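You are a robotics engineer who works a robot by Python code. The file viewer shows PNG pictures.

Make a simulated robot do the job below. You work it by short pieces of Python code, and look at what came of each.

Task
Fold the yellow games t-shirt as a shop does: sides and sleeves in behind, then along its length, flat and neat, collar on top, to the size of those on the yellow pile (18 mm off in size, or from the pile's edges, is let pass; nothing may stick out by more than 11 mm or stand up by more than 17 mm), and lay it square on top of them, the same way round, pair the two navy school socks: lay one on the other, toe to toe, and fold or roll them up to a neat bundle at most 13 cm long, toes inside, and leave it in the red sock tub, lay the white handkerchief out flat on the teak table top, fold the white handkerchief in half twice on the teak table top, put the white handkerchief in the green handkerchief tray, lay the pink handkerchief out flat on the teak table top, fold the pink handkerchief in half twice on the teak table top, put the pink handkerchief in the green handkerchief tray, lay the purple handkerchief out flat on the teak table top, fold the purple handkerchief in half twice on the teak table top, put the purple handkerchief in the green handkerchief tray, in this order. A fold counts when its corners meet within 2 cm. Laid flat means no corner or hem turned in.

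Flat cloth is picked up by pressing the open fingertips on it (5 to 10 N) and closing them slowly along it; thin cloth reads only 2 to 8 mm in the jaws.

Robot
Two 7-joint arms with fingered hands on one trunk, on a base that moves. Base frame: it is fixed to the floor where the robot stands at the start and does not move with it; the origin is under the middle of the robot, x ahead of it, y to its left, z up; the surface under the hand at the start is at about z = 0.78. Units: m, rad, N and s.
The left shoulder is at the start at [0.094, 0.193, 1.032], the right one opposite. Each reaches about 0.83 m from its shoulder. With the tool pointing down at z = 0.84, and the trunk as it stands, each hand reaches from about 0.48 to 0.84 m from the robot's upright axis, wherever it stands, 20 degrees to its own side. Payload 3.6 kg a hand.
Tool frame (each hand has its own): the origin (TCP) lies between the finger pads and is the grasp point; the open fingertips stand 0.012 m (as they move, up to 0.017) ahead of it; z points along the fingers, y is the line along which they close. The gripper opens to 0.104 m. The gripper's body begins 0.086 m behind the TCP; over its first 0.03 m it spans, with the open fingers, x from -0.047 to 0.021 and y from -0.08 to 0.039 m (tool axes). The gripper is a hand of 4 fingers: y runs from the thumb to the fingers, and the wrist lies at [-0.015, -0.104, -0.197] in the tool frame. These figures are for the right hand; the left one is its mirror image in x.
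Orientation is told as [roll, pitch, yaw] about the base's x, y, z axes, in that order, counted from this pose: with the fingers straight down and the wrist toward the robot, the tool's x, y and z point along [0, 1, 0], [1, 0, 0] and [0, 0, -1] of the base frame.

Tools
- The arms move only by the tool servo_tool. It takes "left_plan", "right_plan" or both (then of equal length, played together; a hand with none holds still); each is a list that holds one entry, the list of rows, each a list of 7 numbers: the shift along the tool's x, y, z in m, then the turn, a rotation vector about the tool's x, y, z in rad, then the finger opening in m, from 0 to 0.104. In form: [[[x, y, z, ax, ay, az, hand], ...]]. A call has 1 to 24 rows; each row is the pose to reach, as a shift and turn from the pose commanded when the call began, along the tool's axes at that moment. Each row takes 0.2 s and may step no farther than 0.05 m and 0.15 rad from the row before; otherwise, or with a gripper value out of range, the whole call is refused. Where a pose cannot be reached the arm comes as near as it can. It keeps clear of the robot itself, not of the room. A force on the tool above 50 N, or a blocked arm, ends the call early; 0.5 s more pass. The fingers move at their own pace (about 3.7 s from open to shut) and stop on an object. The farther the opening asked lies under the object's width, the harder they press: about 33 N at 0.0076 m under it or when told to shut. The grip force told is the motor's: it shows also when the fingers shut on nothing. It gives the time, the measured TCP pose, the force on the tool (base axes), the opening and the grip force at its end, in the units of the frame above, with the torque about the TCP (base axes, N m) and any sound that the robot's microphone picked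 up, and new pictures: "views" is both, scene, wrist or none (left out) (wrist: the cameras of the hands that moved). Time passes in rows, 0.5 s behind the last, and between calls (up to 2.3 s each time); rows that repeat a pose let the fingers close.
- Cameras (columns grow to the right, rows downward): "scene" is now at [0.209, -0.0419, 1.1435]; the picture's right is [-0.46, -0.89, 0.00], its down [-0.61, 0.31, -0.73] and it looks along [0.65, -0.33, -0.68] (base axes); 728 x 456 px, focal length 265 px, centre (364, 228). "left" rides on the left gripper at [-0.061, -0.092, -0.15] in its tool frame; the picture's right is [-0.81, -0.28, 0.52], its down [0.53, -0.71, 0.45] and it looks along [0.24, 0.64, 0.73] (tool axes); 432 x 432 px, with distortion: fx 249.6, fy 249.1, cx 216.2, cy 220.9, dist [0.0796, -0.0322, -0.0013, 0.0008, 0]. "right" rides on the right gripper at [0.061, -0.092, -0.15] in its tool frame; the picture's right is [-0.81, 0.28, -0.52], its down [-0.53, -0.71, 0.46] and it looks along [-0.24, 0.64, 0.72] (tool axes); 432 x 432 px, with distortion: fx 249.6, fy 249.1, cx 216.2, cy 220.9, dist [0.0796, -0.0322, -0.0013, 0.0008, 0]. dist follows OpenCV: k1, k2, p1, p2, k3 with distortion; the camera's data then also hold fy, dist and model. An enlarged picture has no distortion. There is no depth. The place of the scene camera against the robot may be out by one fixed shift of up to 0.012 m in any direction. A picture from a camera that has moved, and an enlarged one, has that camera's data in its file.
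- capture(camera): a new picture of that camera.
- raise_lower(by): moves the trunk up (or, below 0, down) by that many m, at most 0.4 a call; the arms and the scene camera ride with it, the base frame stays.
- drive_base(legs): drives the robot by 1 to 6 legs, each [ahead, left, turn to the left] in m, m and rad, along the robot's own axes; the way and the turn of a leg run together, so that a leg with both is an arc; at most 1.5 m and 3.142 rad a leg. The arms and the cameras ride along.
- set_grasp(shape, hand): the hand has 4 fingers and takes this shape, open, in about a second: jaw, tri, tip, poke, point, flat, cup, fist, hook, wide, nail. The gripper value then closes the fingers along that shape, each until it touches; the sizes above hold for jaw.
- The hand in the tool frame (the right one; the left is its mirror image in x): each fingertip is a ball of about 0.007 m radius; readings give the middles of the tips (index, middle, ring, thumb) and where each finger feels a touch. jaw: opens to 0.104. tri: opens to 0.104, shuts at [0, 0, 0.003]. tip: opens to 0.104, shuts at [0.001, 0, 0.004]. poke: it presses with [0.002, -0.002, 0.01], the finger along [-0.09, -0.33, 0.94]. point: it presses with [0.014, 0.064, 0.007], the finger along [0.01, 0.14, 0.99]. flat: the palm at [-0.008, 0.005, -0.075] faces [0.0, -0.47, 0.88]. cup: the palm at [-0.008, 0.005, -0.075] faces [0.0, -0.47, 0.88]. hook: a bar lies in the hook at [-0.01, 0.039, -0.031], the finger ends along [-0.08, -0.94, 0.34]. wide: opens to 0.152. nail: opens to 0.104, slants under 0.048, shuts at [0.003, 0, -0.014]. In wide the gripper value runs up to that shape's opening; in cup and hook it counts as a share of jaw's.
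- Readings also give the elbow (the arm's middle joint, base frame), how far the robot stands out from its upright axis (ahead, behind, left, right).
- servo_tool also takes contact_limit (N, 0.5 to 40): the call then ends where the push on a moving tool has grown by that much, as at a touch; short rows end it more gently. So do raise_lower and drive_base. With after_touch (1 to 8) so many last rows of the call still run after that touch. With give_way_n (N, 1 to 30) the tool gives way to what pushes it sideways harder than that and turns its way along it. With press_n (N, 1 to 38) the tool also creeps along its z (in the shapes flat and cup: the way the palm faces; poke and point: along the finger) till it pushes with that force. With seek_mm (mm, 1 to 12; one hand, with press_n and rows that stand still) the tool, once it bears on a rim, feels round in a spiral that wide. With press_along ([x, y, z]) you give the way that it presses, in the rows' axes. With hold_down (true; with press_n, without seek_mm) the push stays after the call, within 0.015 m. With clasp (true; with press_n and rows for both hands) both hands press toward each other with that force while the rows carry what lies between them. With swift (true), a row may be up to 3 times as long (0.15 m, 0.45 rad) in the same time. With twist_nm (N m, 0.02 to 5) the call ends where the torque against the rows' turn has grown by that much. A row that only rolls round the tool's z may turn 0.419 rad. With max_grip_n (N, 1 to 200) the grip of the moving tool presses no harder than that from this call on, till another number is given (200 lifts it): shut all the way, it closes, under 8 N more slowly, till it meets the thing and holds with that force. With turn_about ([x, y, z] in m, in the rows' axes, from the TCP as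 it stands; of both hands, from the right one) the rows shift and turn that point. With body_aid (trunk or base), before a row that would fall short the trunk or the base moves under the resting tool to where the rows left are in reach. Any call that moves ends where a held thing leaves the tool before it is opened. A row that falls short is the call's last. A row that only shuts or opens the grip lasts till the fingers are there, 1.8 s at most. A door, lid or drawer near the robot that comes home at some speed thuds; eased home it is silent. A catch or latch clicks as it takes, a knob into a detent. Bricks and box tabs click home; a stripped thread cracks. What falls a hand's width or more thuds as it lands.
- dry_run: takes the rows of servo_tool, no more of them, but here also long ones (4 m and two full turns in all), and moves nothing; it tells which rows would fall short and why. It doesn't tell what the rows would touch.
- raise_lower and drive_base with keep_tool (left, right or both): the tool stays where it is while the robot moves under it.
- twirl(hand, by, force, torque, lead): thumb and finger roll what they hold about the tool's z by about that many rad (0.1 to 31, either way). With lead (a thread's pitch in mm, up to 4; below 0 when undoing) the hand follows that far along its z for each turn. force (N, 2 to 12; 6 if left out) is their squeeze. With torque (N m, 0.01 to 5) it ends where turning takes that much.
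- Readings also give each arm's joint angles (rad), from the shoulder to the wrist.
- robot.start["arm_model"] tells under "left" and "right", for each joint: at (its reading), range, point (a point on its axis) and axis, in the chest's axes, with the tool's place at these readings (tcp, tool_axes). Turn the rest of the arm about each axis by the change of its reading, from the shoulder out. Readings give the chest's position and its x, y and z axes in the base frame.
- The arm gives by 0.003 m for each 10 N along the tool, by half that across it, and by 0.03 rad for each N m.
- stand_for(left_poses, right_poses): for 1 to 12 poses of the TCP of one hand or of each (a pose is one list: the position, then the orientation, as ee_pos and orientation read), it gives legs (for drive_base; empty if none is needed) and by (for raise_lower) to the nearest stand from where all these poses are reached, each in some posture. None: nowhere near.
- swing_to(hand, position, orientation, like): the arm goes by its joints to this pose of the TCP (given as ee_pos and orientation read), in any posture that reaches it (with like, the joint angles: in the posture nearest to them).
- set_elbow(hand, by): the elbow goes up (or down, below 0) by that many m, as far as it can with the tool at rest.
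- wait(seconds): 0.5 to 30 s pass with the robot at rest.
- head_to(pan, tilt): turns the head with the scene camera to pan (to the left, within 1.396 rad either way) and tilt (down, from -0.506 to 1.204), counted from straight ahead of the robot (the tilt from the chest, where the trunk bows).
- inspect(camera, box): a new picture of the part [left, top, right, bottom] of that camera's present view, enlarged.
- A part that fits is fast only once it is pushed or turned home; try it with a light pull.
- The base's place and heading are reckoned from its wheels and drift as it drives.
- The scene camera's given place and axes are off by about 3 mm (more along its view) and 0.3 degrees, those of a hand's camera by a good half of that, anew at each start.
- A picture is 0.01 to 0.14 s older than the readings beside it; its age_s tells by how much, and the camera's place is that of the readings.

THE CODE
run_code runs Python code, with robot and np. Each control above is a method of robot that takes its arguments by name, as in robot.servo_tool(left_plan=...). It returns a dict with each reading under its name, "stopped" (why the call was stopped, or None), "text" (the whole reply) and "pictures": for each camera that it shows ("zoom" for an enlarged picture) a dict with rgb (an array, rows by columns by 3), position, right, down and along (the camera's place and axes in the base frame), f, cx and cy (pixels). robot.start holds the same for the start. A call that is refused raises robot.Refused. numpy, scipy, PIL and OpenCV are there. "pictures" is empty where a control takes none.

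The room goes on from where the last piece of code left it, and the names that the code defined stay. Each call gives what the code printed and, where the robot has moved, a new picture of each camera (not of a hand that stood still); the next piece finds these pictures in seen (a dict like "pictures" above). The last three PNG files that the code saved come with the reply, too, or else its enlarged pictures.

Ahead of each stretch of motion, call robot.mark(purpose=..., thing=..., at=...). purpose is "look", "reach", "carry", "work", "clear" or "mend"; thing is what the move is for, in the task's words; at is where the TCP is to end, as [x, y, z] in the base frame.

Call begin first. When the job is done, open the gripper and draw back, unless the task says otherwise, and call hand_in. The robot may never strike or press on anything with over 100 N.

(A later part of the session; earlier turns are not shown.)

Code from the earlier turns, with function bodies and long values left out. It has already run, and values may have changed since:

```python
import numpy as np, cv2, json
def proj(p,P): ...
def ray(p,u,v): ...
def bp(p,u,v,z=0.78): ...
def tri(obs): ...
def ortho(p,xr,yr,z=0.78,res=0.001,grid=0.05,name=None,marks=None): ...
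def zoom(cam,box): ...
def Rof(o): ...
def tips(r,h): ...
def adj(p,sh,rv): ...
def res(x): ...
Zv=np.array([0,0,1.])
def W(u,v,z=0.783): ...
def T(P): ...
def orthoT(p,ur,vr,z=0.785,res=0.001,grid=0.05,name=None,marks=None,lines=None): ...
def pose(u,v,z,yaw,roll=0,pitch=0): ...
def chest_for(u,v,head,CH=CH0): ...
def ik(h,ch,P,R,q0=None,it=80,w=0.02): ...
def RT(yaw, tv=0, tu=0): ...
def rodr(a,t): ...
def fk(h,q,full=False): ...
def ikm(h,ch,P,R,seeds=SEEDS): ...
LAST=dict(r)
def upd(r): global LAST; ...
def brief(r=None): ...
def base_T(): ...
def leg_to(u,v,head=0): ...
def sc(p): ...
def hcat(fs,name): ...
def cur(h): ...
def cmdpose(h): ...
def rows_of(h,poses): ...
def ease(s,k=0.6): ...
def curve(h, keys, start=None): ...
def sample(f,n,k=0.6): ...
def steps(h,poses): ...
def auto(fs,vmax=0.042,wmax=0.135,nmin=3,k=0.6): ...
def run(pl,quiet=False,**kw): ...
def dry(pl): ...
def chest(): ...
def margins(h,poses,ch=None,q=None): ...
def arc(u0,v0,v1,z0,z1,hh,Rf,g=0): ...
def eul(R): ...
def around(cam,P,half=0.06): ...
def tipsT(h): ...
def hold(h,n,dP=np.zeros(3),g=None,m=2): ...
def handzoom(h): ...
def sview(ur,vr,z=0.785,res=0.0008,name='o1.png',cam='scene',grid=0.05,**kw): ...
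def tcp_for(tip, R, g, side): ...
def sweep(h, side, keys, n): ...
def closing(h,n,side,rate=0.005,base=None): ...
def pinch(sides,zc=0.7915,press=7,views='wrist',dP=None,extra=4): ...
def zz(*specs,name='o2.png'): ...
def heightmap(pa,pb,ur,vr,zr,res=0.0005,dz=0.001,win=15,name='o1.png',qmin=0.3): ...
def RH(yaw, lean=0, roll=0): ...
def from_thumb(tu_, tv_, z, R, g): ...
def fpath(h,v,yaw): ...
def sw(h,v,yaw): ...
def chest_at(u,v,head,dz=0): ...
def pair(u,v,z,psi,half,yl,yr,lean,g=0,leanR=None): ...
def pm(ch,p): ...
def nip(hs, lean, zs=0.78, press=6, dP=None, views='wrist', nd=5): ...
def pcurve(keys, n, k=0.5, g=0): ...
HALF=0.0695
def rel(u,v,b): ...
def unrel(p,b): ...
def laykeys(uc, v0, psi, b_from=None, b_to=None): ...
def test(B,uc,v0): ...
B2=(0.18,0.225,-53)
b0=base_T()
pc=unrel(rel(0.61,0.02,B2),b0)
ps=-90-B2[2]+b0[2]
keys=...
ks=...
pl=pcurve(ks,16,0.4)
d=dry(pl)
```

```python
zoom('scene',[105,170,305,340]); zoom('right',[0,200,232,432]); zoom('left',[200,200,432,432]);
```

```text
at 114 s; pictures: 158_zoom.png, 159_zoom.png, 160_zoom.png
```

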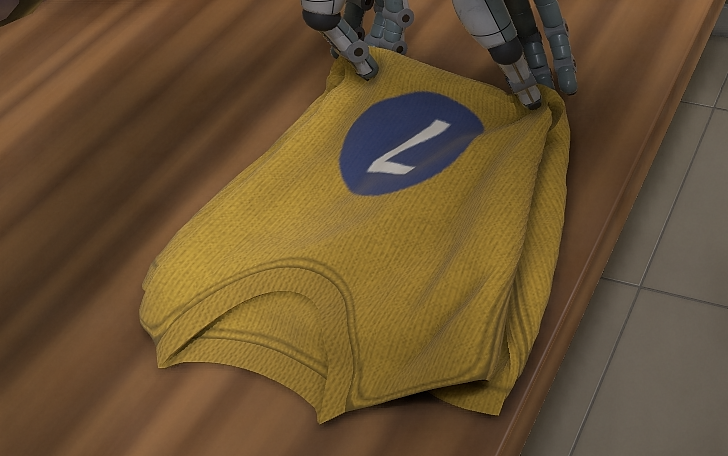

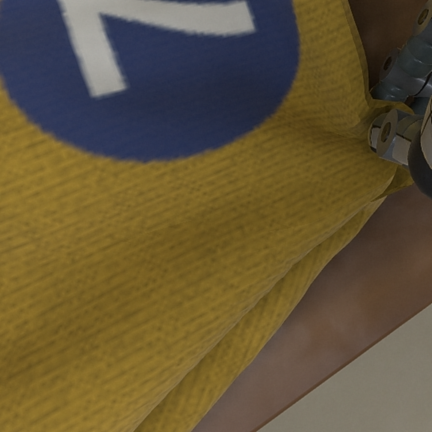

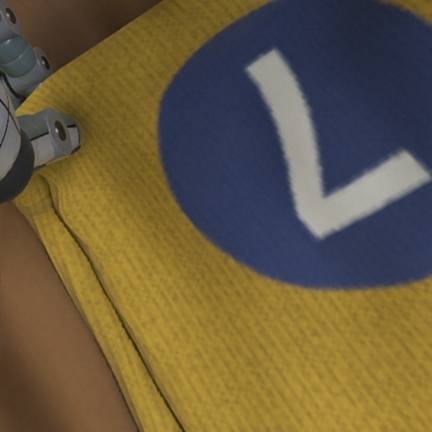

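```python
def rel_open(h,dP,R=None,g=0.03,n=10,k=4):
    P,R0_=cur(h); R=R0_ if R is None else R
    f=curve(h,[(k/n,P+dP*0.04,R0_,g),(1,P+dP,R,g)],start=(P,R0_,0.013))
    return [f((i+1)/n) for i in range(n)]
pl={'left':rel_open('left',W(-0.02,0.03,0.13),RH(-85,0),n=11),'right':rel_open('right',W(-0.03,-0.03,0.13),RH(-30,5),n=11)}
d=dry(pl)
robot.mark(purpose='clear',thing='yellow games t-shirt',at=list(pl['right'][-1][0]))
if 'short' not in d['text']:
    r=run(pl,quiet=True)
    robot.mark(purpose='mend',thing='yellow games t-shirt',at=list(W(0.69,-0.035,0.80)))
    r=upd(robot.drive_base(legs=[leg_to(0.12,-0.30,25)])); brief(r); print(base_T())
    r=upd(robot.head_to(pan=0.0,tilt=0.9)); print(r['head pan, tilt'])
    sview((0.42,0.8),(-0.33,0.08),z=0.795,res=0.0006,name='o1.png')
```

```text
every row is in reach
left fingertips at the last pose, as now bent (base frame): [[0.569, -0.398, 0.938], [0.586, -0.395, 0.939], [0.604, -0.394, 0.943], [0.571, -0.381, 0.942]]
right fingertips at the last pose, as now bent (base frame): [[0.431, -0.408, 0.939], [0.418, -0.418, 0.94], [0.401, -0.425, 0.943], [0.418, -0.402, 0.943]]
t 125.7 stopped None
  left T [0.6355 0.0994 0.9427] ori [ 0.1  0.1 -5.6] F [0.2, 0.1, -0.1] open 0.0286 grip 0.1 q [2.267, 0.738, -1.658, 1.545, 1.482, -0.956, 0.311]
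  right T [ 0.6671 -0.0586  0.9431] ori [-0.2 -4.8 49.5] F [-0.2, 0.0, 0.3] open 0.0307 grip 0.0 q [2.351, 0.595, -1.768, 1.801, 1.134, -0.977, 0.983]
  > cut short: leg 1
(np.float64(0.12395738089395894), np.float64(-0.29150364958591857), np.float64(25.855944532841736))
[0.0, 0.902]
at 127 s; pictures: scene, right, left, o1.png
```

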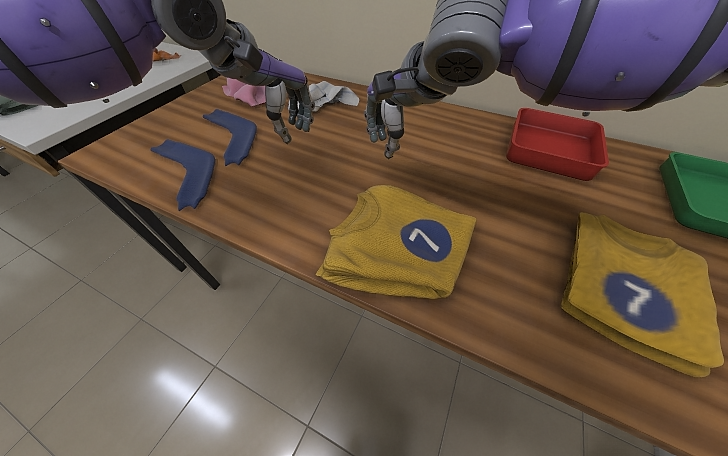

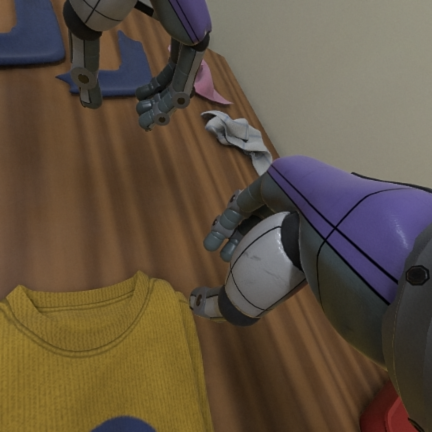

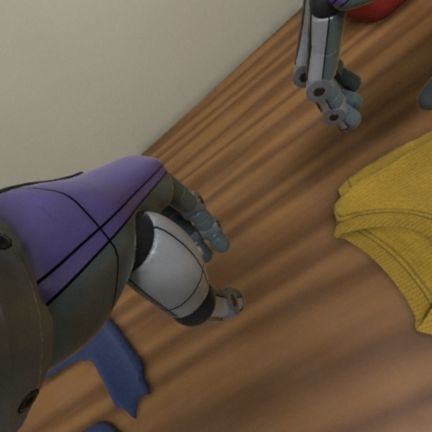

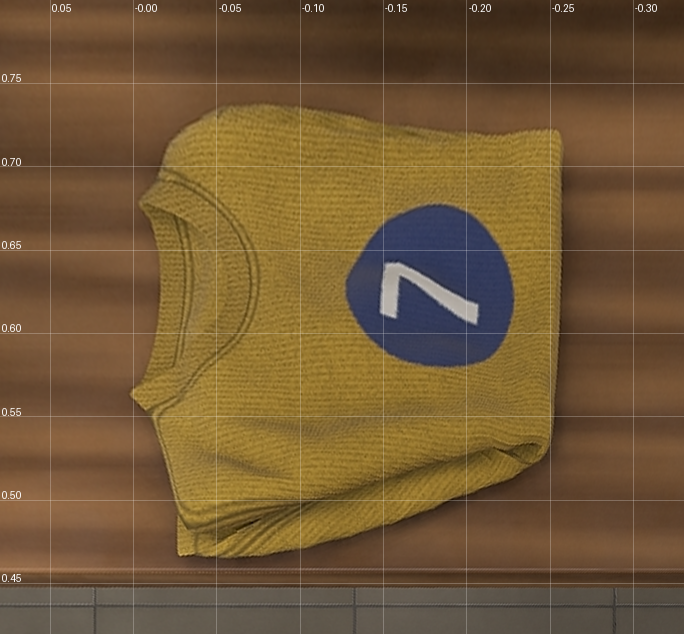

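```python
Q1=sc(zoom('scene',[300,175,420,305])); Q2=zoom('left',[292,140,432,345]); Q3=zoom('right',[0,240,230,432])
```

```text
at 127 s; pictures: 168_zoom.png, 169_zoom.png, 170_zoom.png
```

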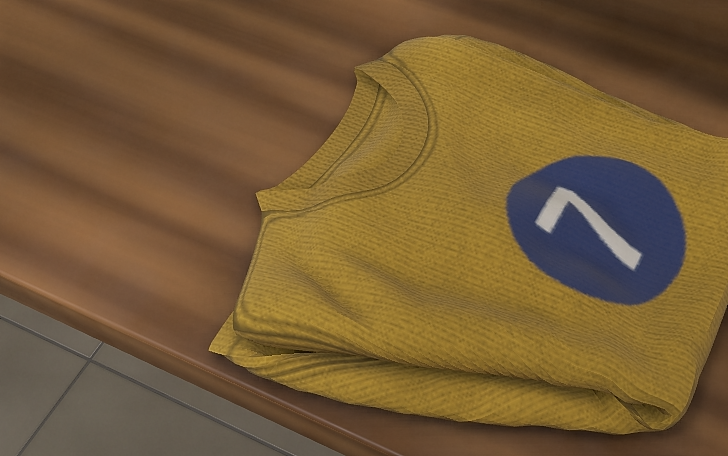

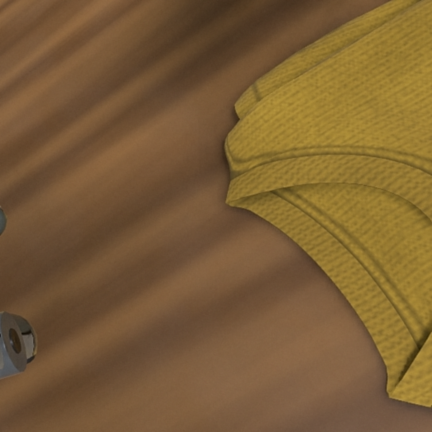

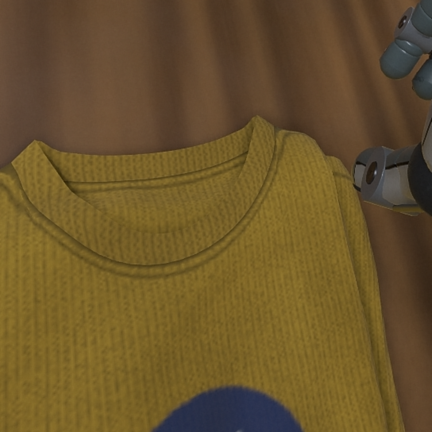

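```python
for k,obs in [('tipFar',[(Q1,356,67),(Q2,227,203),(Q3,256,116)]),('tipNear',[(Q1,256,192),(Q2,388,395),(Q3,36,140)]),('shFar',[(Q2,226,140),(Q3,312,136)]),('hemFar',[(Q2,235,106),(Q3,340,160)])]:
    X,e=tri(obs); print(k,np.round(T(X),4),np.round(e,4))
orthoT(Q3,(0.5,0.78),(-0.16,0.04),z=0.795,res=0.0005,grid=0.02,name='a.png'); orthoT(Q1,(0.45,0.78),(-0.16,0.04),z=0.795,res=0.0005,grid=0.02,name='b.png'); hcat(['a.png','b.png'],'o1.png')
```

```text
tipFar [6.818e-01 1.000e-04 7.886e-01] [0.0027 0.0019 0.0008]
tipNear [0.5678 0.007  0.7872] [0.0017 0.001  0.0007]
shFar [ 0.7106 -0.022   0.7957] [0.0011 0.0011]
hemFar [ 0.7279 -0.0411  0.792 ] [0.0009 0.0009]
at 127 s; pictures: o1.png
```

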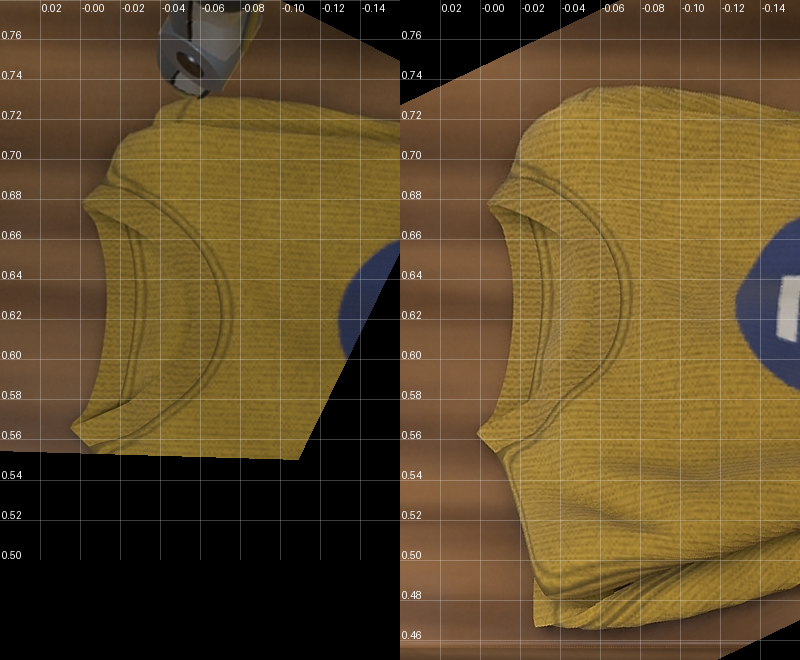

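```python
def from_fingers(tu_,tv_,z,R,g): return tcp_for(W(tu_,tv_,z),R,g,+1)
g=0.028
RL=RH(60,-3); RR=RH(97,-3)
PL=from_fingers(0.572,0.003,0.812,RL,g); PR=from_fingers(0.679,-0.002,0.812,RR,g)
print(np.round(T(PL),3),np.round(T(PR),3))
fL=curve('left',[(0.7,PL+W(0.0,0.01,0.045),RH(52,-3),g),(1,PL,RL,g)])
fR=curve('right',[(0.7,PR+W(0.012,-0.01,0.045),RH(90,-3),g),(1,PR,RR,g)])
app=auto({'left':fL,'right':fR},nmin=9); print(len(app['left']))
nx=[pair(0.62,-0.02,0.795,90,0.06,-30,7,-3),pair(0.62,-0.06,0.92,90,0.06,-35,7,0),pair(0.63,-0.12,1.05,80,0.06,-35,7,5),pair(0.66,-0.12,1.2,50,0.06,-25,15,25),pair(0.72,-0.05,1.30,15,0.06,-20,20,40)]
print(margins('left',app['left']+[p['left'] for p in nx]),margins('right',app['right']+[p['right'] for p in nx]))
d=dry({h:app[h]+[p[h] for p in nx] for h in app})
```

```text
[ 0.562 -0.015  0.817] [ 0.682 -0.023  0.817]
15
[0.88, 0.83, 0.75, 0.67, 0.6, 0.54, 0.47, 0.4, 0.36, 0.33, 0.34, 0.33, 0.33, 0.32, 0.32, 0.32, 0.26, 0.23, 0.3, 0.6] [0.74, 0.77, 0.82, 0.87, 0.88, 0.89, 0.88, 0.85, 0.81, 0.78, 0.76, 0.75, 0.73, 0.72, 0.72, 0.7, 0.72, 0.62, 0.74, 0.59]
every row is in reach
left fingertips at the last pose, as now bent (base frame): [[0.697, -0.194, 1.311], [0.703, -0.178, 1.311], [0.706, -0.161, 1.314], [0.666, -0.176, 1.283]]
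right fingertips at the last pose, as now bent (base frame): [[0.696, -0.29, 1.311], [0.702, -0.306, 1.311], [0.705, -0.322, 1.315], [0.665, -0.307, 1.283]]
at 127 s; pictures: scene
```

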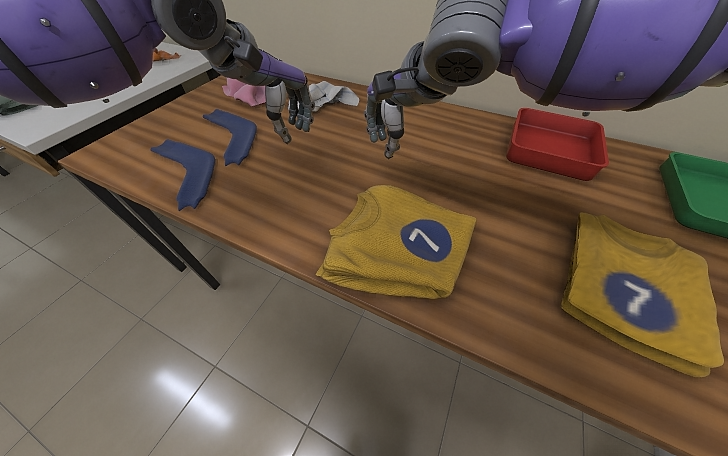

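```python
PR=from_fingers(0.679,0.002,0.812,RR,g)
fR=curve('right',[(0.7,PR+W(0.012,-0.01,0.045),RH(90,-3),g),(1,PR,RR,g)])
app=auto({'left':fL,'right':fR},nmin=9)
robot.mark(purpose='mend',thing='yellow games t-shirt',at=list(PR))
r=run(app,views='both')
orthoT(r['pictures']['left'],(0.49,0.73),(-0.1,0.06),z=0.788,res=0.0004,grid=0.02,name='a.png',marks=tipsT('left')+tipsT('right'))
orthoT(r['pictures']['right'],(0.49,0.73),(-0.1,0.06),z=0.788,res=0.0004,grid=0.02,name='b.png',marks=tipsT('left')+tipsT('right'))
hcat(['a.png','b.png'],'o1.png')
```

```text
t 130.3 stopped None
  left T [ 0.5621 -0.0147  0.8164] ori [-0.1  3.  60.1] F [0.2, -0.2, 0.2] open 0.0276 grip 0.1 q [2.1, 0.417, -1.815, 1.887, 0.946, -1.644, 2.128]
  right T [ 0.6812 -0.0185  0.8163] ori [ 0.   3.  96.9] F [-0.1, 0.0, 0.6] open 0.0292 grip 0.0 q [2.0, 0.346, -1.632, 1.112, 1.829, -0.902, -0.599]
  > left joints allow a turn about the tool's z of: [1.396, -0.698]
  > right joints allow a turn about the tool's z of: [1.047, -0.524]
  err left [ 0.0005  0.0003 -0.0002] 0.003
  err right [-0.0004  0.0001 -0.0003] 0.002
at 130 s; pictures: scene, right, left, o1.png
```

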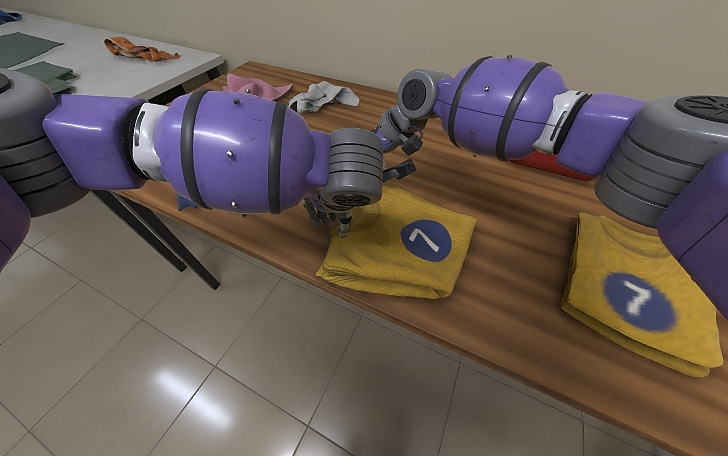

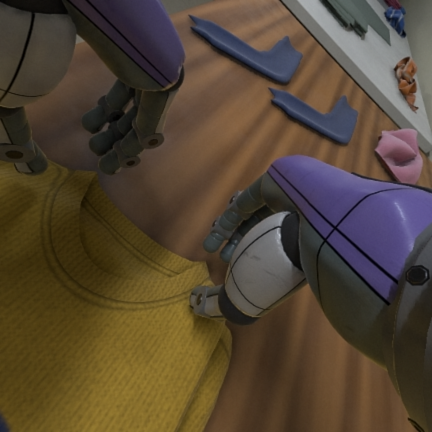

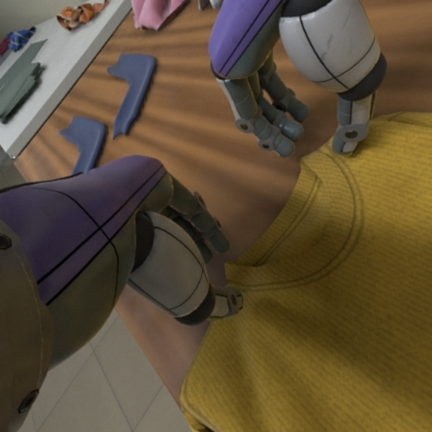

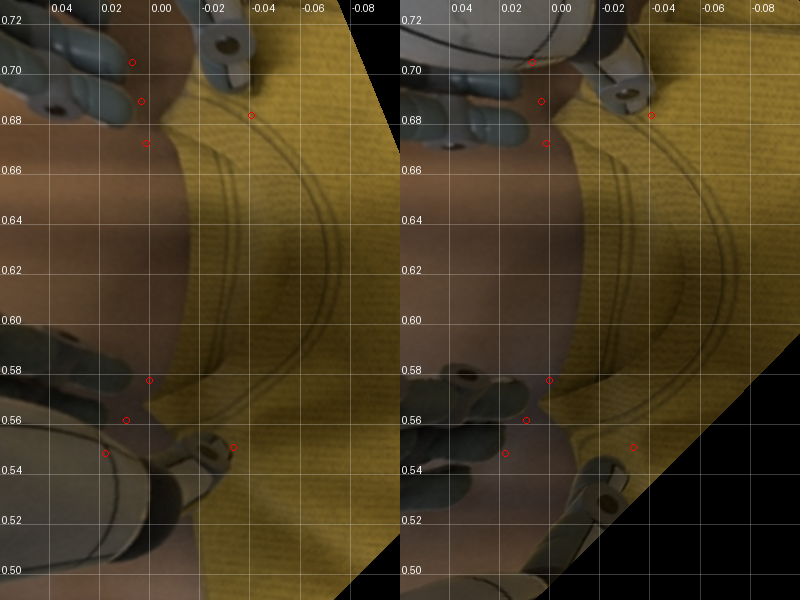

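```python
r=pinch({'left':-1,'right':-1},zc=0.792,press=6,dP={'left':W(0,-0.003,0),'right':W(-0.002,-0.003,0)})
print(np.round(tipsT('left'),4),np.round(tipsT('right'),4))
zz(('left',[150,100,432,382]),('right',[0,100,282,382]),name='o1.png')
tl=T(cur('left')[0]); tr=T(cur('right')[0])
if min(r['left_opening'],r['right_opening'])>-1:
    pl={'left':sample(curve('left',[(1,W(tl[0],tl[1]-0.02,0.88),RH(57,0),0)]),5),'right':sample(curve('right',[(1,W(tr[0],tr[1]-0.02,0.88),RH(97,0),0)]),5)}
    r=run(pl,views='both')
```

```text
t 132.6 stopped stopped in row 9 (left hand): the held thing left the tool; the commanded pose is now the measured one
  left T [ 0.5588 -0.0235  0.7927] ori [-0.3  2.9 60. ] F [0.4, 0.2, 5.4] open 0.0004 grip 0.0 q [2.042, 0.394, -1.829, 1.874, 0.892, -1.641, 2.159]
  right T [ 0.6794 -0.0266  0.7938] ori [ 0.   2.8 96.9] F [-0.1, 0.5, 5.0] open 0.0024 grip 0.0 q [1.953, 0.363, -1.625, 1.124, 1.803, -0.873, -0.613]
  > left joints allow a turn about the tool's z of: [1.396, -0.698]
  > right joints allow a turn about the tool's z of: [1.222, -0.524]
  > stopped in row 9 (left hand): the held thing left the tool; the commanded pose is now the measured one
  err left [0.0061 0.0105 0.0007] 0.004
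  err right [-0.0021  0.0144  0.0018] 0.003
[[ 0.5688 -0.0183  0.7884]
 [ 0.5539 -0.0106  0.7884]
 [ 0.5387 -0.002   0.7922]
 [ 0.5568 -0.0274  0.79  ]] [[ 0.6723 -0.0185  0.7897]
 [ 0.6898 -0.0174  0.7893]
 [ 0.705  -0.0153  0.7934]
 [ 0.6797 -0.0318  0.792 ]]
t 134.9 stopped None
  left T [ 0.5588 -0.0437  0.8792] ori [ 0.1  0.2 57.1] F [-0.1, -0.1, 0.0] open 0.0 grip 3.5 q [2.19, 0.365, -1.728, 1.967, 1.026, -1.775, 2.126]
  right T [ 0.6802 -0.0467  0.8791] ori [ 0.   0.3 96.9] F [-0.1, 0.1, 0.0] open 0.0 grip 3.3 q [2.079, 0.492, -1.576, 1.302, 1.841, -0.955, -0.532]
  > left joints allow a turn about the tool's z of: [4.189, -0.873]
  > right joints allow a turn about the tool's z of: [1.222, -0.873]
  err left [ 0.     -0.0002 -0.0008] 0.004
  err right [ 0.0008 -0.0001 -0.0009] 0.005
at 135 s; pictures: scene, right, left, o1.png
```

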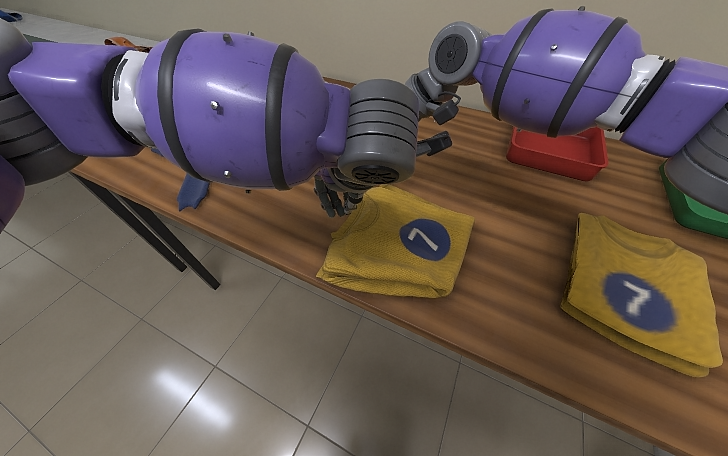

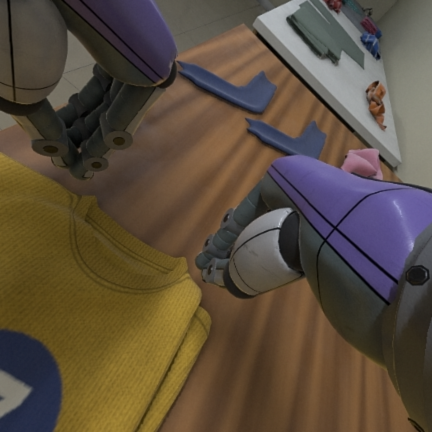

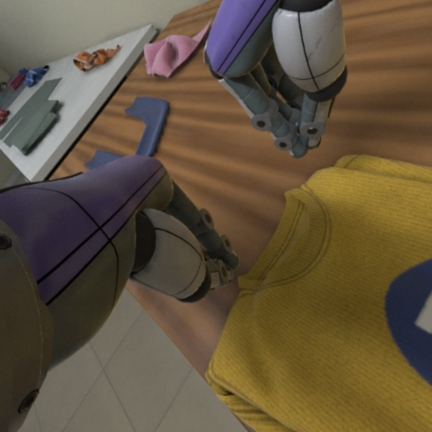

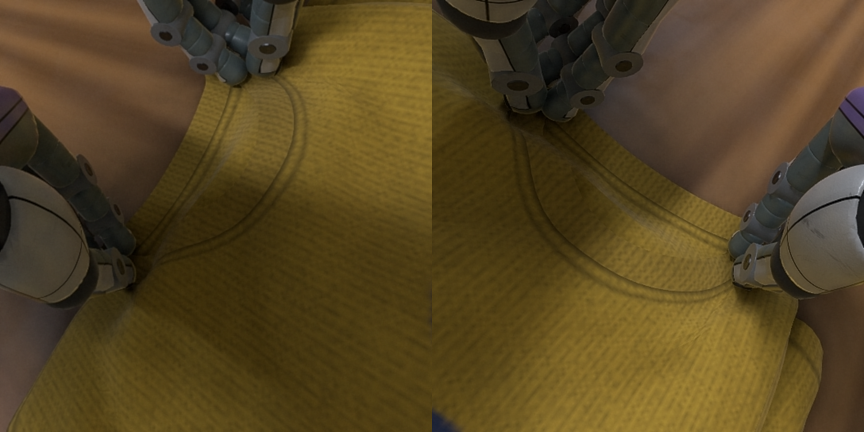

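```python
orthoT(seen['left'],(0.49,0.75),(-0.12,0.04),z=0.788,res=0.0004,grid=0.02,name='a.png')
orthoT(seen['right'],(0.49,0.75),(-0.12,0.04),z=0.788,res=0.0004,grid=0.02,name='b.png')
hcat(['a.png','b.png'],'o1.png')
```

```text
at 135 s; pictures: o1.png
```

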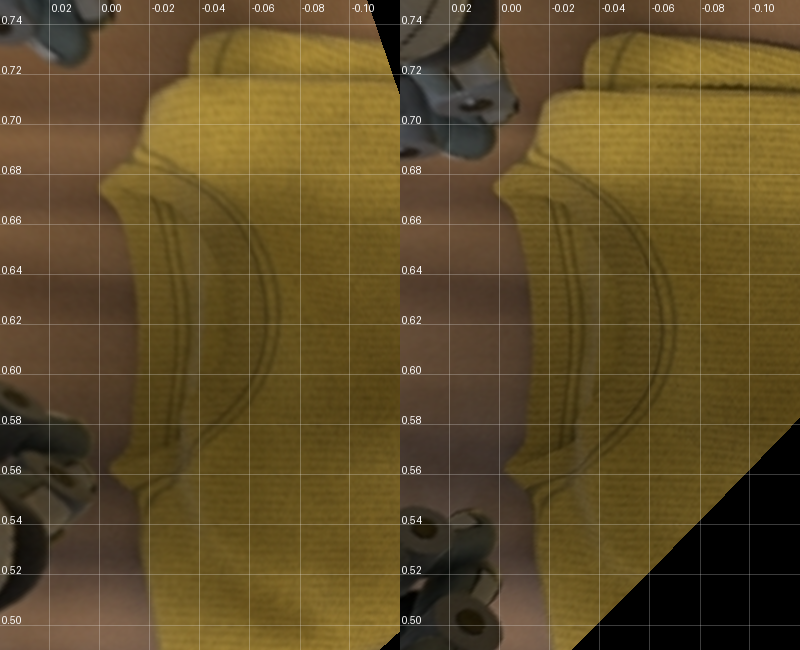

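```python
g=0.039
RL=RH(68,-3); RR=RH(97,-3)
PL=from_fingers(0.556,-0.019,0.808,RL,g); PR=from_fingers(0.679,-0.017,0.808,RR,g)
def down(h,P,R,g,n,s=0.7,up=0.02):
    f=curve(h,[(s,P+Zv*up,R,g),(1,P,R,g)],start=(*cur(h),max(0.013,LAST[h+'_opening']))); return sample(f,n,0.4)
pl={'left':down('left',PL,RL,g,9),'right':down('right',PR,RR,g,9)}
d=dry(pl)
if 'short' not in d['text']:
    r=run(pl,quiet=True)
    r=pinch({'left':-1,'right':-1},zc=0.792,press=7)
    print(np.round(tipsT('left'),4),np.round(tipsT('right'),4))
    zz(('left',[150,100,432,382]),('right',[0,100,282,382]),name='o1.png')
```

```text
every row is in reach
left fingertips at the last pose, as now bent (base frame): [[0.523, -0.189, 0.808], [0.506, -0.18, 0.81], [0.495, -0.168, 0.813], [0.513, -0.189, 0.812]]
right fingertips at the last pose, as now bent (base frame): [[0.639, -0.219, 0.808], [0.658, -0.225, 0.809], [0.673, -0.226, 0.812], [0.646, -0.228, 0.811]]
t 141.1 stopped None
  left T [ 0.5389 -0.0642  0.7944] ori [-0.5  2.5 68. ] F [3.9, 0.8, 9.3] open 0.0048 grip 33.0 q [2.016, 0.281, -1.81, 1.895, 0.956, -1.791, 2.388]
  right T [ 0.6833 -0.0643  0.7961] ori [ 0.1  2.4 97.1] F [-1.3, 2.4, 8.0] open 0.0038 grip 33.5 q [1.934, 0.489, -1.597, 1.25, 1.78, -0.881, -0.616]
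  > left joints allow a turn about the tool's z of: [1.745, -0.873]
  > right joints allow a turn about the tool's z of: [1.222, -0.698]
  err left [0.0017 0.0017 0.0024] 0.012
  err right [-0.0015  0.0015  0.0041] 0.004
[[ 0.5502 -0.055   0.7891]
 [ 0.5323 -0.0509  0.7904]
 [ 0.5148 -0.0492  0.7931]
 [ 0.54   -0.0633  0.7961]] [[ 0.6751 -0.0547  0.7909]
 [ 0.6917 -0.0551  0.7908]
 [ 0.7101 -0.0569  0.7956]
 [ 0.6798 -0.0686  0.7969]]
at 141 s; pictures: scene, right, left, o1.png
```

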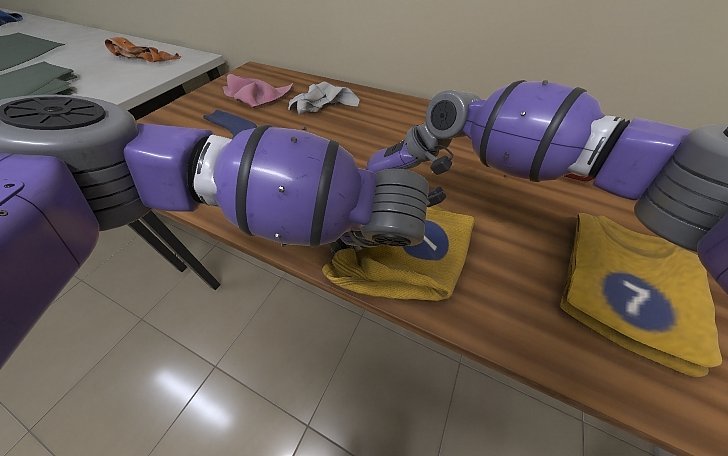

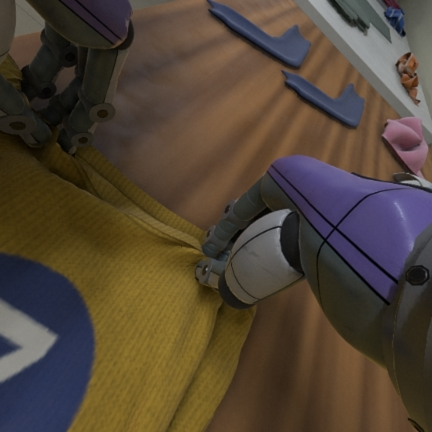

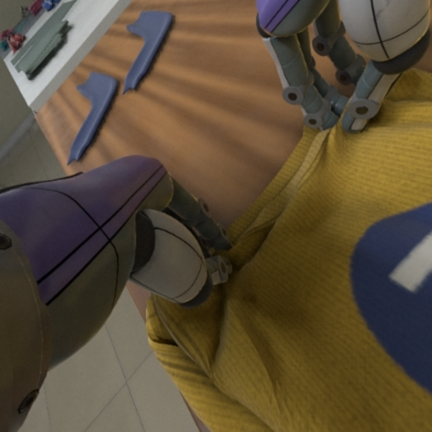

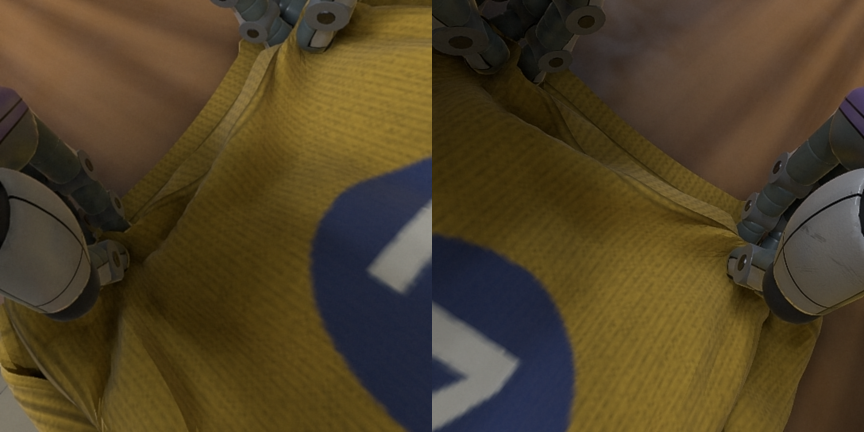

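```python
HALF=0.073
pl=pcurve([(0.45,pair(0.612,-0.085,0.90,90,HALF,-28,7,0)),(1,pair(0.625,-0.13,1.02,84,HALF,-32,7,4))],9)
d=dry(pl)
if 'short' not in d['text']:
    r=run(pl,views='both')
```

```text
every row is in reach
left fingertips at the last pose, as now bent (base frame): [[0.515, -0.265, 1.014], [0.502, -0.253, 1.016], [0.487, -0.242, 1.018], [0.501, -0.268, 1.021]]
right fingertips at the last pose, as now bent (base frame): [[0.632, -0.308, 1.015], [0.647, -0.314, 1.016], [0.664, -0.324, 1.018], [0.631, -0.323, 1.019]]
t 143.6 stopped None
  left T [ 0.5537 -0.1237  1.0191] ori [ 0.5 -3.6 51.8] F [2.0, -0.4, -0.3] open 0.0034 grip 33.4 q [2.613, 0.15, -1.67, 1.913, 1.424, -1.801, 2.131]
  right T [ 0.6978 -0.1384  1.0193] ori [ 0.  -3.5 91. ] F [-2.0, 0.0, 0.1] open 0.0034 grip 32.8 q [2.264, 0.777, -1.431, 1.496, 1.93, -1.154, -0.431]
  > left joints allow a turn about the tool's z of: [4.538, -1.396]
  > right joints allow a turn about the tool's z of: [3.142, -1.222]
  err left [ 0.0013 -0.0013 -0.0009] 0.012
  err right [ 0.0002 -0.0008 -0.0007] 0.009
at 144 s; pictures: scene, right, left
```

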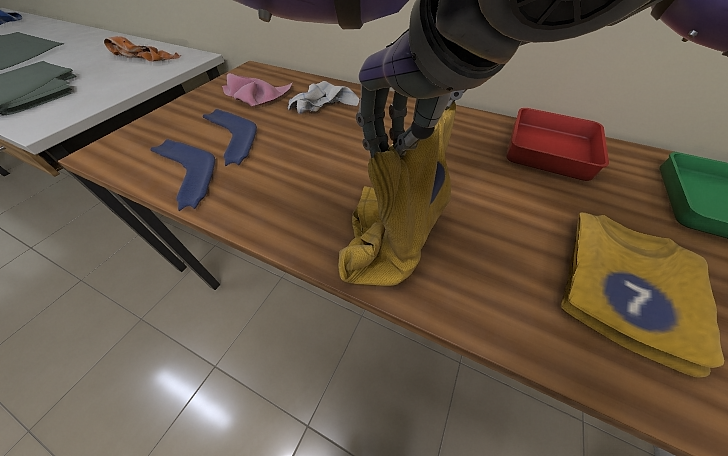

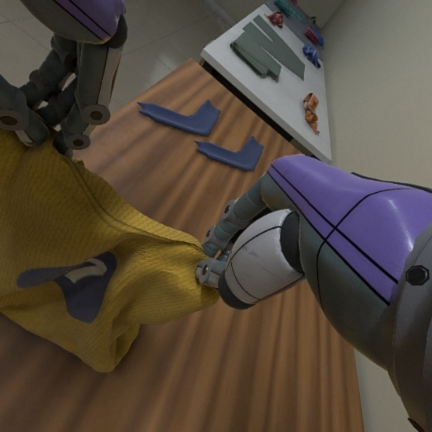

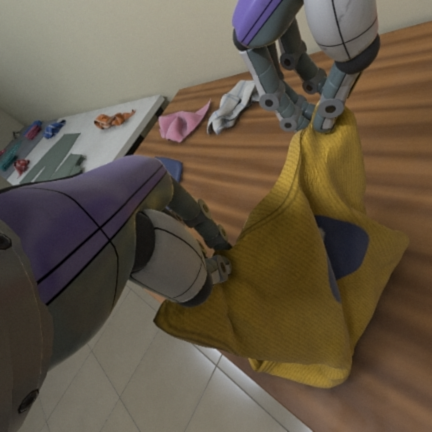

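```python
HALF=0.066; b0=base_T(); pc=unrel([0.68,0.0],b0); print(pc)
pl=pcurve([(0.35,pair(0.645,-0.125,1.14,66,HALF,-28,12,16)),(0.7,pair(0.69,-0.07,1.25,44,HALF,-22,16,30)),(1,pair(pc[0],pc[1],1.31,b0[2],HALF,-18,18,40))],15)
print(steps('left',pl['left']),steps('right',pl['right']))
d=dry(pl)
if 'short' not in d['text']:
    r=run(pl,views='both')
```

```text
[0.73591177 0.00495482]
(np.float64(0.037314179096400155), np.float64(0.09062035766355583)) (np.float64(0.030892989584607344), np.float64(0.09718436591152808))
left hand would fall short: row 5, 6, 7, 8, 9, 10 (row 5: the arm would meet the robot's body; short by 0.009 m and 0.017 rad; another posture of the arm reaches the last pose; with body_aid the robot looks for a place from which the rows are in reach)
left fingertips at the last pose, as now bent (base frame): [[0.711, -0.135, 1.314], [0.708, -0.115, 1.312], [0.705, -0.099, 1.31], [0.699, -0.128, 1.311]]
right fingertips at the last pose, as now bent (base frame): [[0.729, -0.246, 1.313], [0.734, -0.261, 1.313], [0.738, -0.281, 1.311], [0.717, -0.255, 1.307]]
at 145 s; pictures: scene
```

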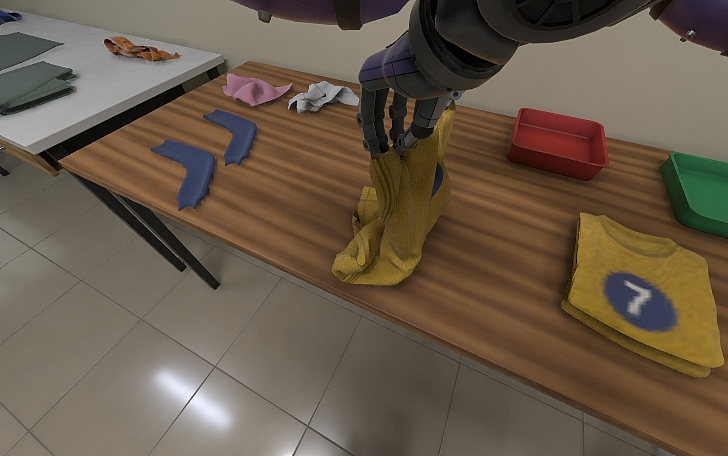

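```python
pc=unrel([0.72,0.0],b0)
pl=pcurve([(0.35,pair(0.71,-0.075,1.12,60,HALF,-28,12,10)),(0.7,pair(0.755,-0.01,1.23,40,HALF,-22,16,26)),(1,pair(pc[0],pc[1],1.31,b0[2],HALF,-18,18,40))],15)
print(steps('left',pl['left']),steps('right',pl['right']))
d=dry(pl)
if 'short' not in d['text']:
    r=run(pl,views='both')
```

```text
(np.float64(0.038397444811318494), np.float64(0.09062035766355575)) (np.float64(0.03182481960839392), np.float64(0.09642666776445291))
every row is in reach
left fingertips at the last pose, as now bent (base frame): [[0.75, -0.128, 1.314], [0.747, -0.107, 1.312], [0.744, -0.092, 1.31], [0.738, -0.12, 1.311]]
right fingertips at the last pose, as now bent (base frame): [[0.768, -0.239, 1.313], [0.774, -0.254, 1.313], [0.777, -0.274, 1.311], [0.757, -0.248, 1.308]]
t 148.3 stopped None
  left T [0.7423 0.0835 1.3098] ori [  0.1 -40.    8.1] F [-0.3, 0.0, -0.4] open 0.0002 grip 33.3 q [2.644, 0.461, -1.457, 1.161, 1.227, -0.855, 0.59]
  right T [ 0.8002 -0.0358  1.3103] ori [ -0.2 -40.2  44. ] F [0.0, -0.4, -0.4] open 0.0001 grip 32.2 q [2.695, 0.464, -1.553, 1.161, 1.285, -0.805, 0.607]
  > left joints allow a turn about the tool's z of: [0.873, -1.396]
  > right joints allow a turn about the tool's z of: [1.396, -0.873]
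  err left [-0.0008  0.0017 -0.0002] 0.006
  err right [-0.0005  0.0012  0.0003] 0.005
at 148 s; pictures: scene, right, left
```

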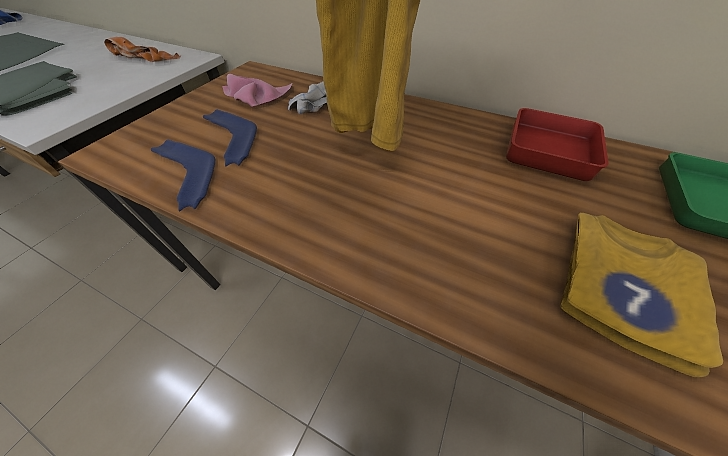

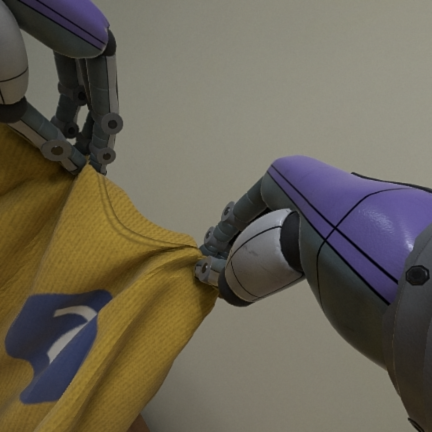

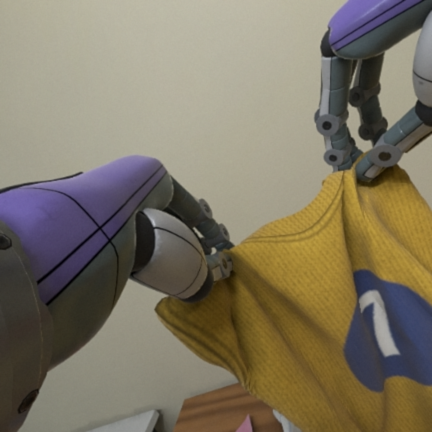

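```python
r=upd(robot.drive_base(legs=[leg_to(0.265,-0.06,0)])); brief(r); b0=base_T(); print(b0)
vc=-0.06
pl=pcurve([(0.15,pair(1.03,vc,1.285,0,HALF,-18,18,42)),(0.4,pair(0.965,vc,1.205,0,HALF,-18,18,35)),(0.7,pair(0.875,vc,1.08,0,HALF,-22,22,20)),(1,pair(0.79,vc,0.96,0,HALF,-26,26,8))],17,0.4)
print(steps('left',pl['left']),steps('right',pl['right']))
d=dry(pl)
if 'short' not in d['text'] and not r['stopped']:
    r=run(pl,views='both')
```

```text
t 152.9 stopped None
  left T [ 0.9796 -0.0036  1.3092] ori [  0.  -40.  -18.1] F [0.1, 0.0, -0.3] open 0.0002 grip 33.0 q [2.644, 0.463, -1.459, 1.162, 1.225, -0.855, 0.593]
  right T [ 0.9782 -0.1364  1.3101] ori [ -0.3 -40.1  17.7] F [-0.3, -0.3, -0.2] open 0.0 grip 32.8 q [2.695, 0.464, -1.552, 1.161, 1.286, -0.806, 0.606]
(np.float64(0.25939456944804273), np.float64(-0.06410512725878126), np.float64(-0.21363514561072272))
(np.float64(0.038097924852002314), np.float64(0.0651970830175425)) (np.float64(0.0380979248520023), np.float64(0.06519708301754251))
every row is in reach
left fingertips at the last pose, as now bent (base frame): [[0.769, -0.223, 0.956], [0.774, -0.204, 0.957], [0.782, -0.187, 0.959], [0.762, -0.211, 0.962]]
right fingertips at the last pose, as now bent (base frame): [[0.737, -0.325, 0.957], [0.735, -0.338, 0.956], [0.733, -0.361, 0.959], [0.723, -0.33, 0.959]]
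t 157.0 stopped None
  left T [0.7891 0.0062 0.9598] ori [  0.3  -7.9 -26.2] F [0.2, -0.3, -0.2] open 0.0002 grip 32.4 q [2.335, 0.859, -1.689, 2.126, 1.059, -1.033, 1.002]
  right T [ 0.7899 -0.1257  0.9603] ori [ 0. -8. 26.] F [-0.2, -0.1, 0.5] open 0.0 grip 33.1 q [2.423, 0.792, -1.792, 2.105, 1.066, -0.977, 1.066]
  > left joints allow a turn about the tool's z of: [3.491, -2.269]
  > right joints allow a turn about the tool's z of: [2.269, -3.491]
  err left [-0.0009  0.0002 -0.0002] 0.006
  err right [-0.0001  0.0003  0.0003] 0.001
at 157 s; pictures: scene, right, left
```

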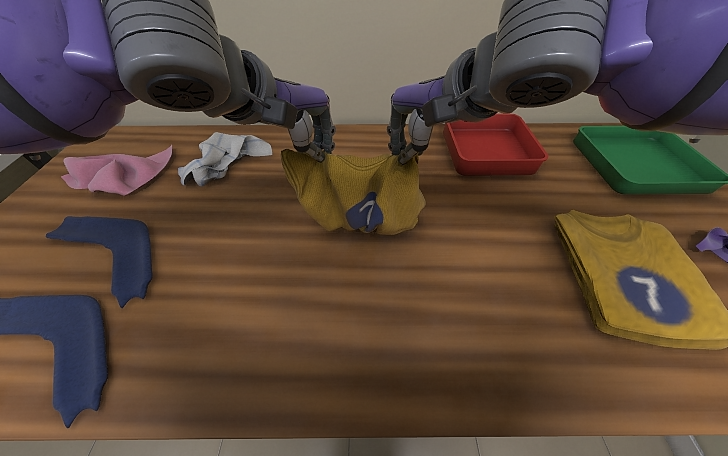

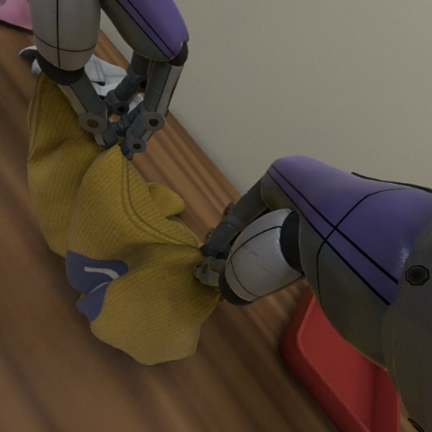

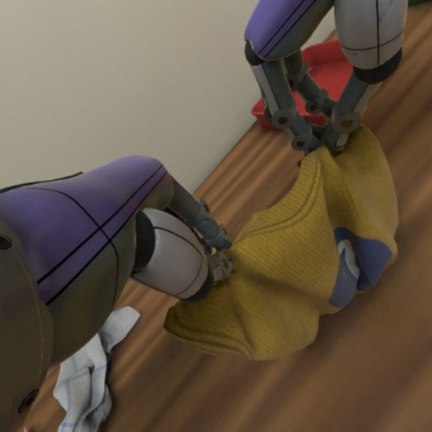

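```python
r=upd(robot.drive_base(legs=[[-0.17,0,0]])); b0=base_T(); print(b0,T(cur('left')[0]))
pl=pcurve([(0.5,pair(0.555,vc,0.875,0,HALF,-34,34,-2)),(1,pair(0.505,vc,0.805,0,HALF,-42,42,-8))],10,0.4)
print(steps('left',pl['left']),margins('left',pl['left']))
d=dry(pl)
if 'short' not in d['text'] and not r['stopped']:
    r=run(pl,views='both')
    sview((0.44,1.1),(-0.4,0.28),z=0.79,name='o1.png')
```

```text
(np.float64(0.09262434945465861), np.float64(-0.059171191369629235), np.float64(0.015547972441606783)) [0.62239387 0.0094211  0.9605    ]
(np.float64(0.024478744797148243), np.float64(0.054175227371580315)) [0.37, 0.34, 0.32, 0.29, 0.28, 0.26, 0.25, 0.24, 0.24, 0.24]
every row is in reach
left fingertips at the last pose, as now bent (base frame): [[0.489, -0.146, 0.797], [0.5, -0.13, 0.8], [0.513, -0.117, 0.804], [0.487, -0.135, 0.805]]
right fingertips at the last pose, as now bent (base frame): [[0.459, -0.246, 0.798], [0.461, -0.26, 0.799], [0.466, -0.282, 0.804], [0.447, -0.256, 0.804]]
t 162.0 stopped None
  left T [0.5052 0.006  0.8049] ori [ -0.2   8.  -41.9] F [0.2, -0.5, 0.5] open 0.0002 grip 32.8 q [2.107, 0.838, -1.89, 2.269, 0.932, -0.972, 0.908]
  right T [ 0.5047 -0.1258  0.8055] ori [ 0.1  8.1 42.2] F [0.6, -0.1, 2.0] open 0.0 grip 33.2 q [2.197, 0.778, -1.99, 2.257, 0.934, -0.92, 0.967]
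  > left joints allow a turn about the tool's z of: [3.665, -1.745]
  > right joints allow a turn about the tool's z of: [1.745, -3.665]
  err left [ 0.0002 -0.     -0.0001] 0.003
  err right [-0.0003  0.0002  0.0005] 0.004
at 162 s; pictures: scene, right, left, o1.png
```

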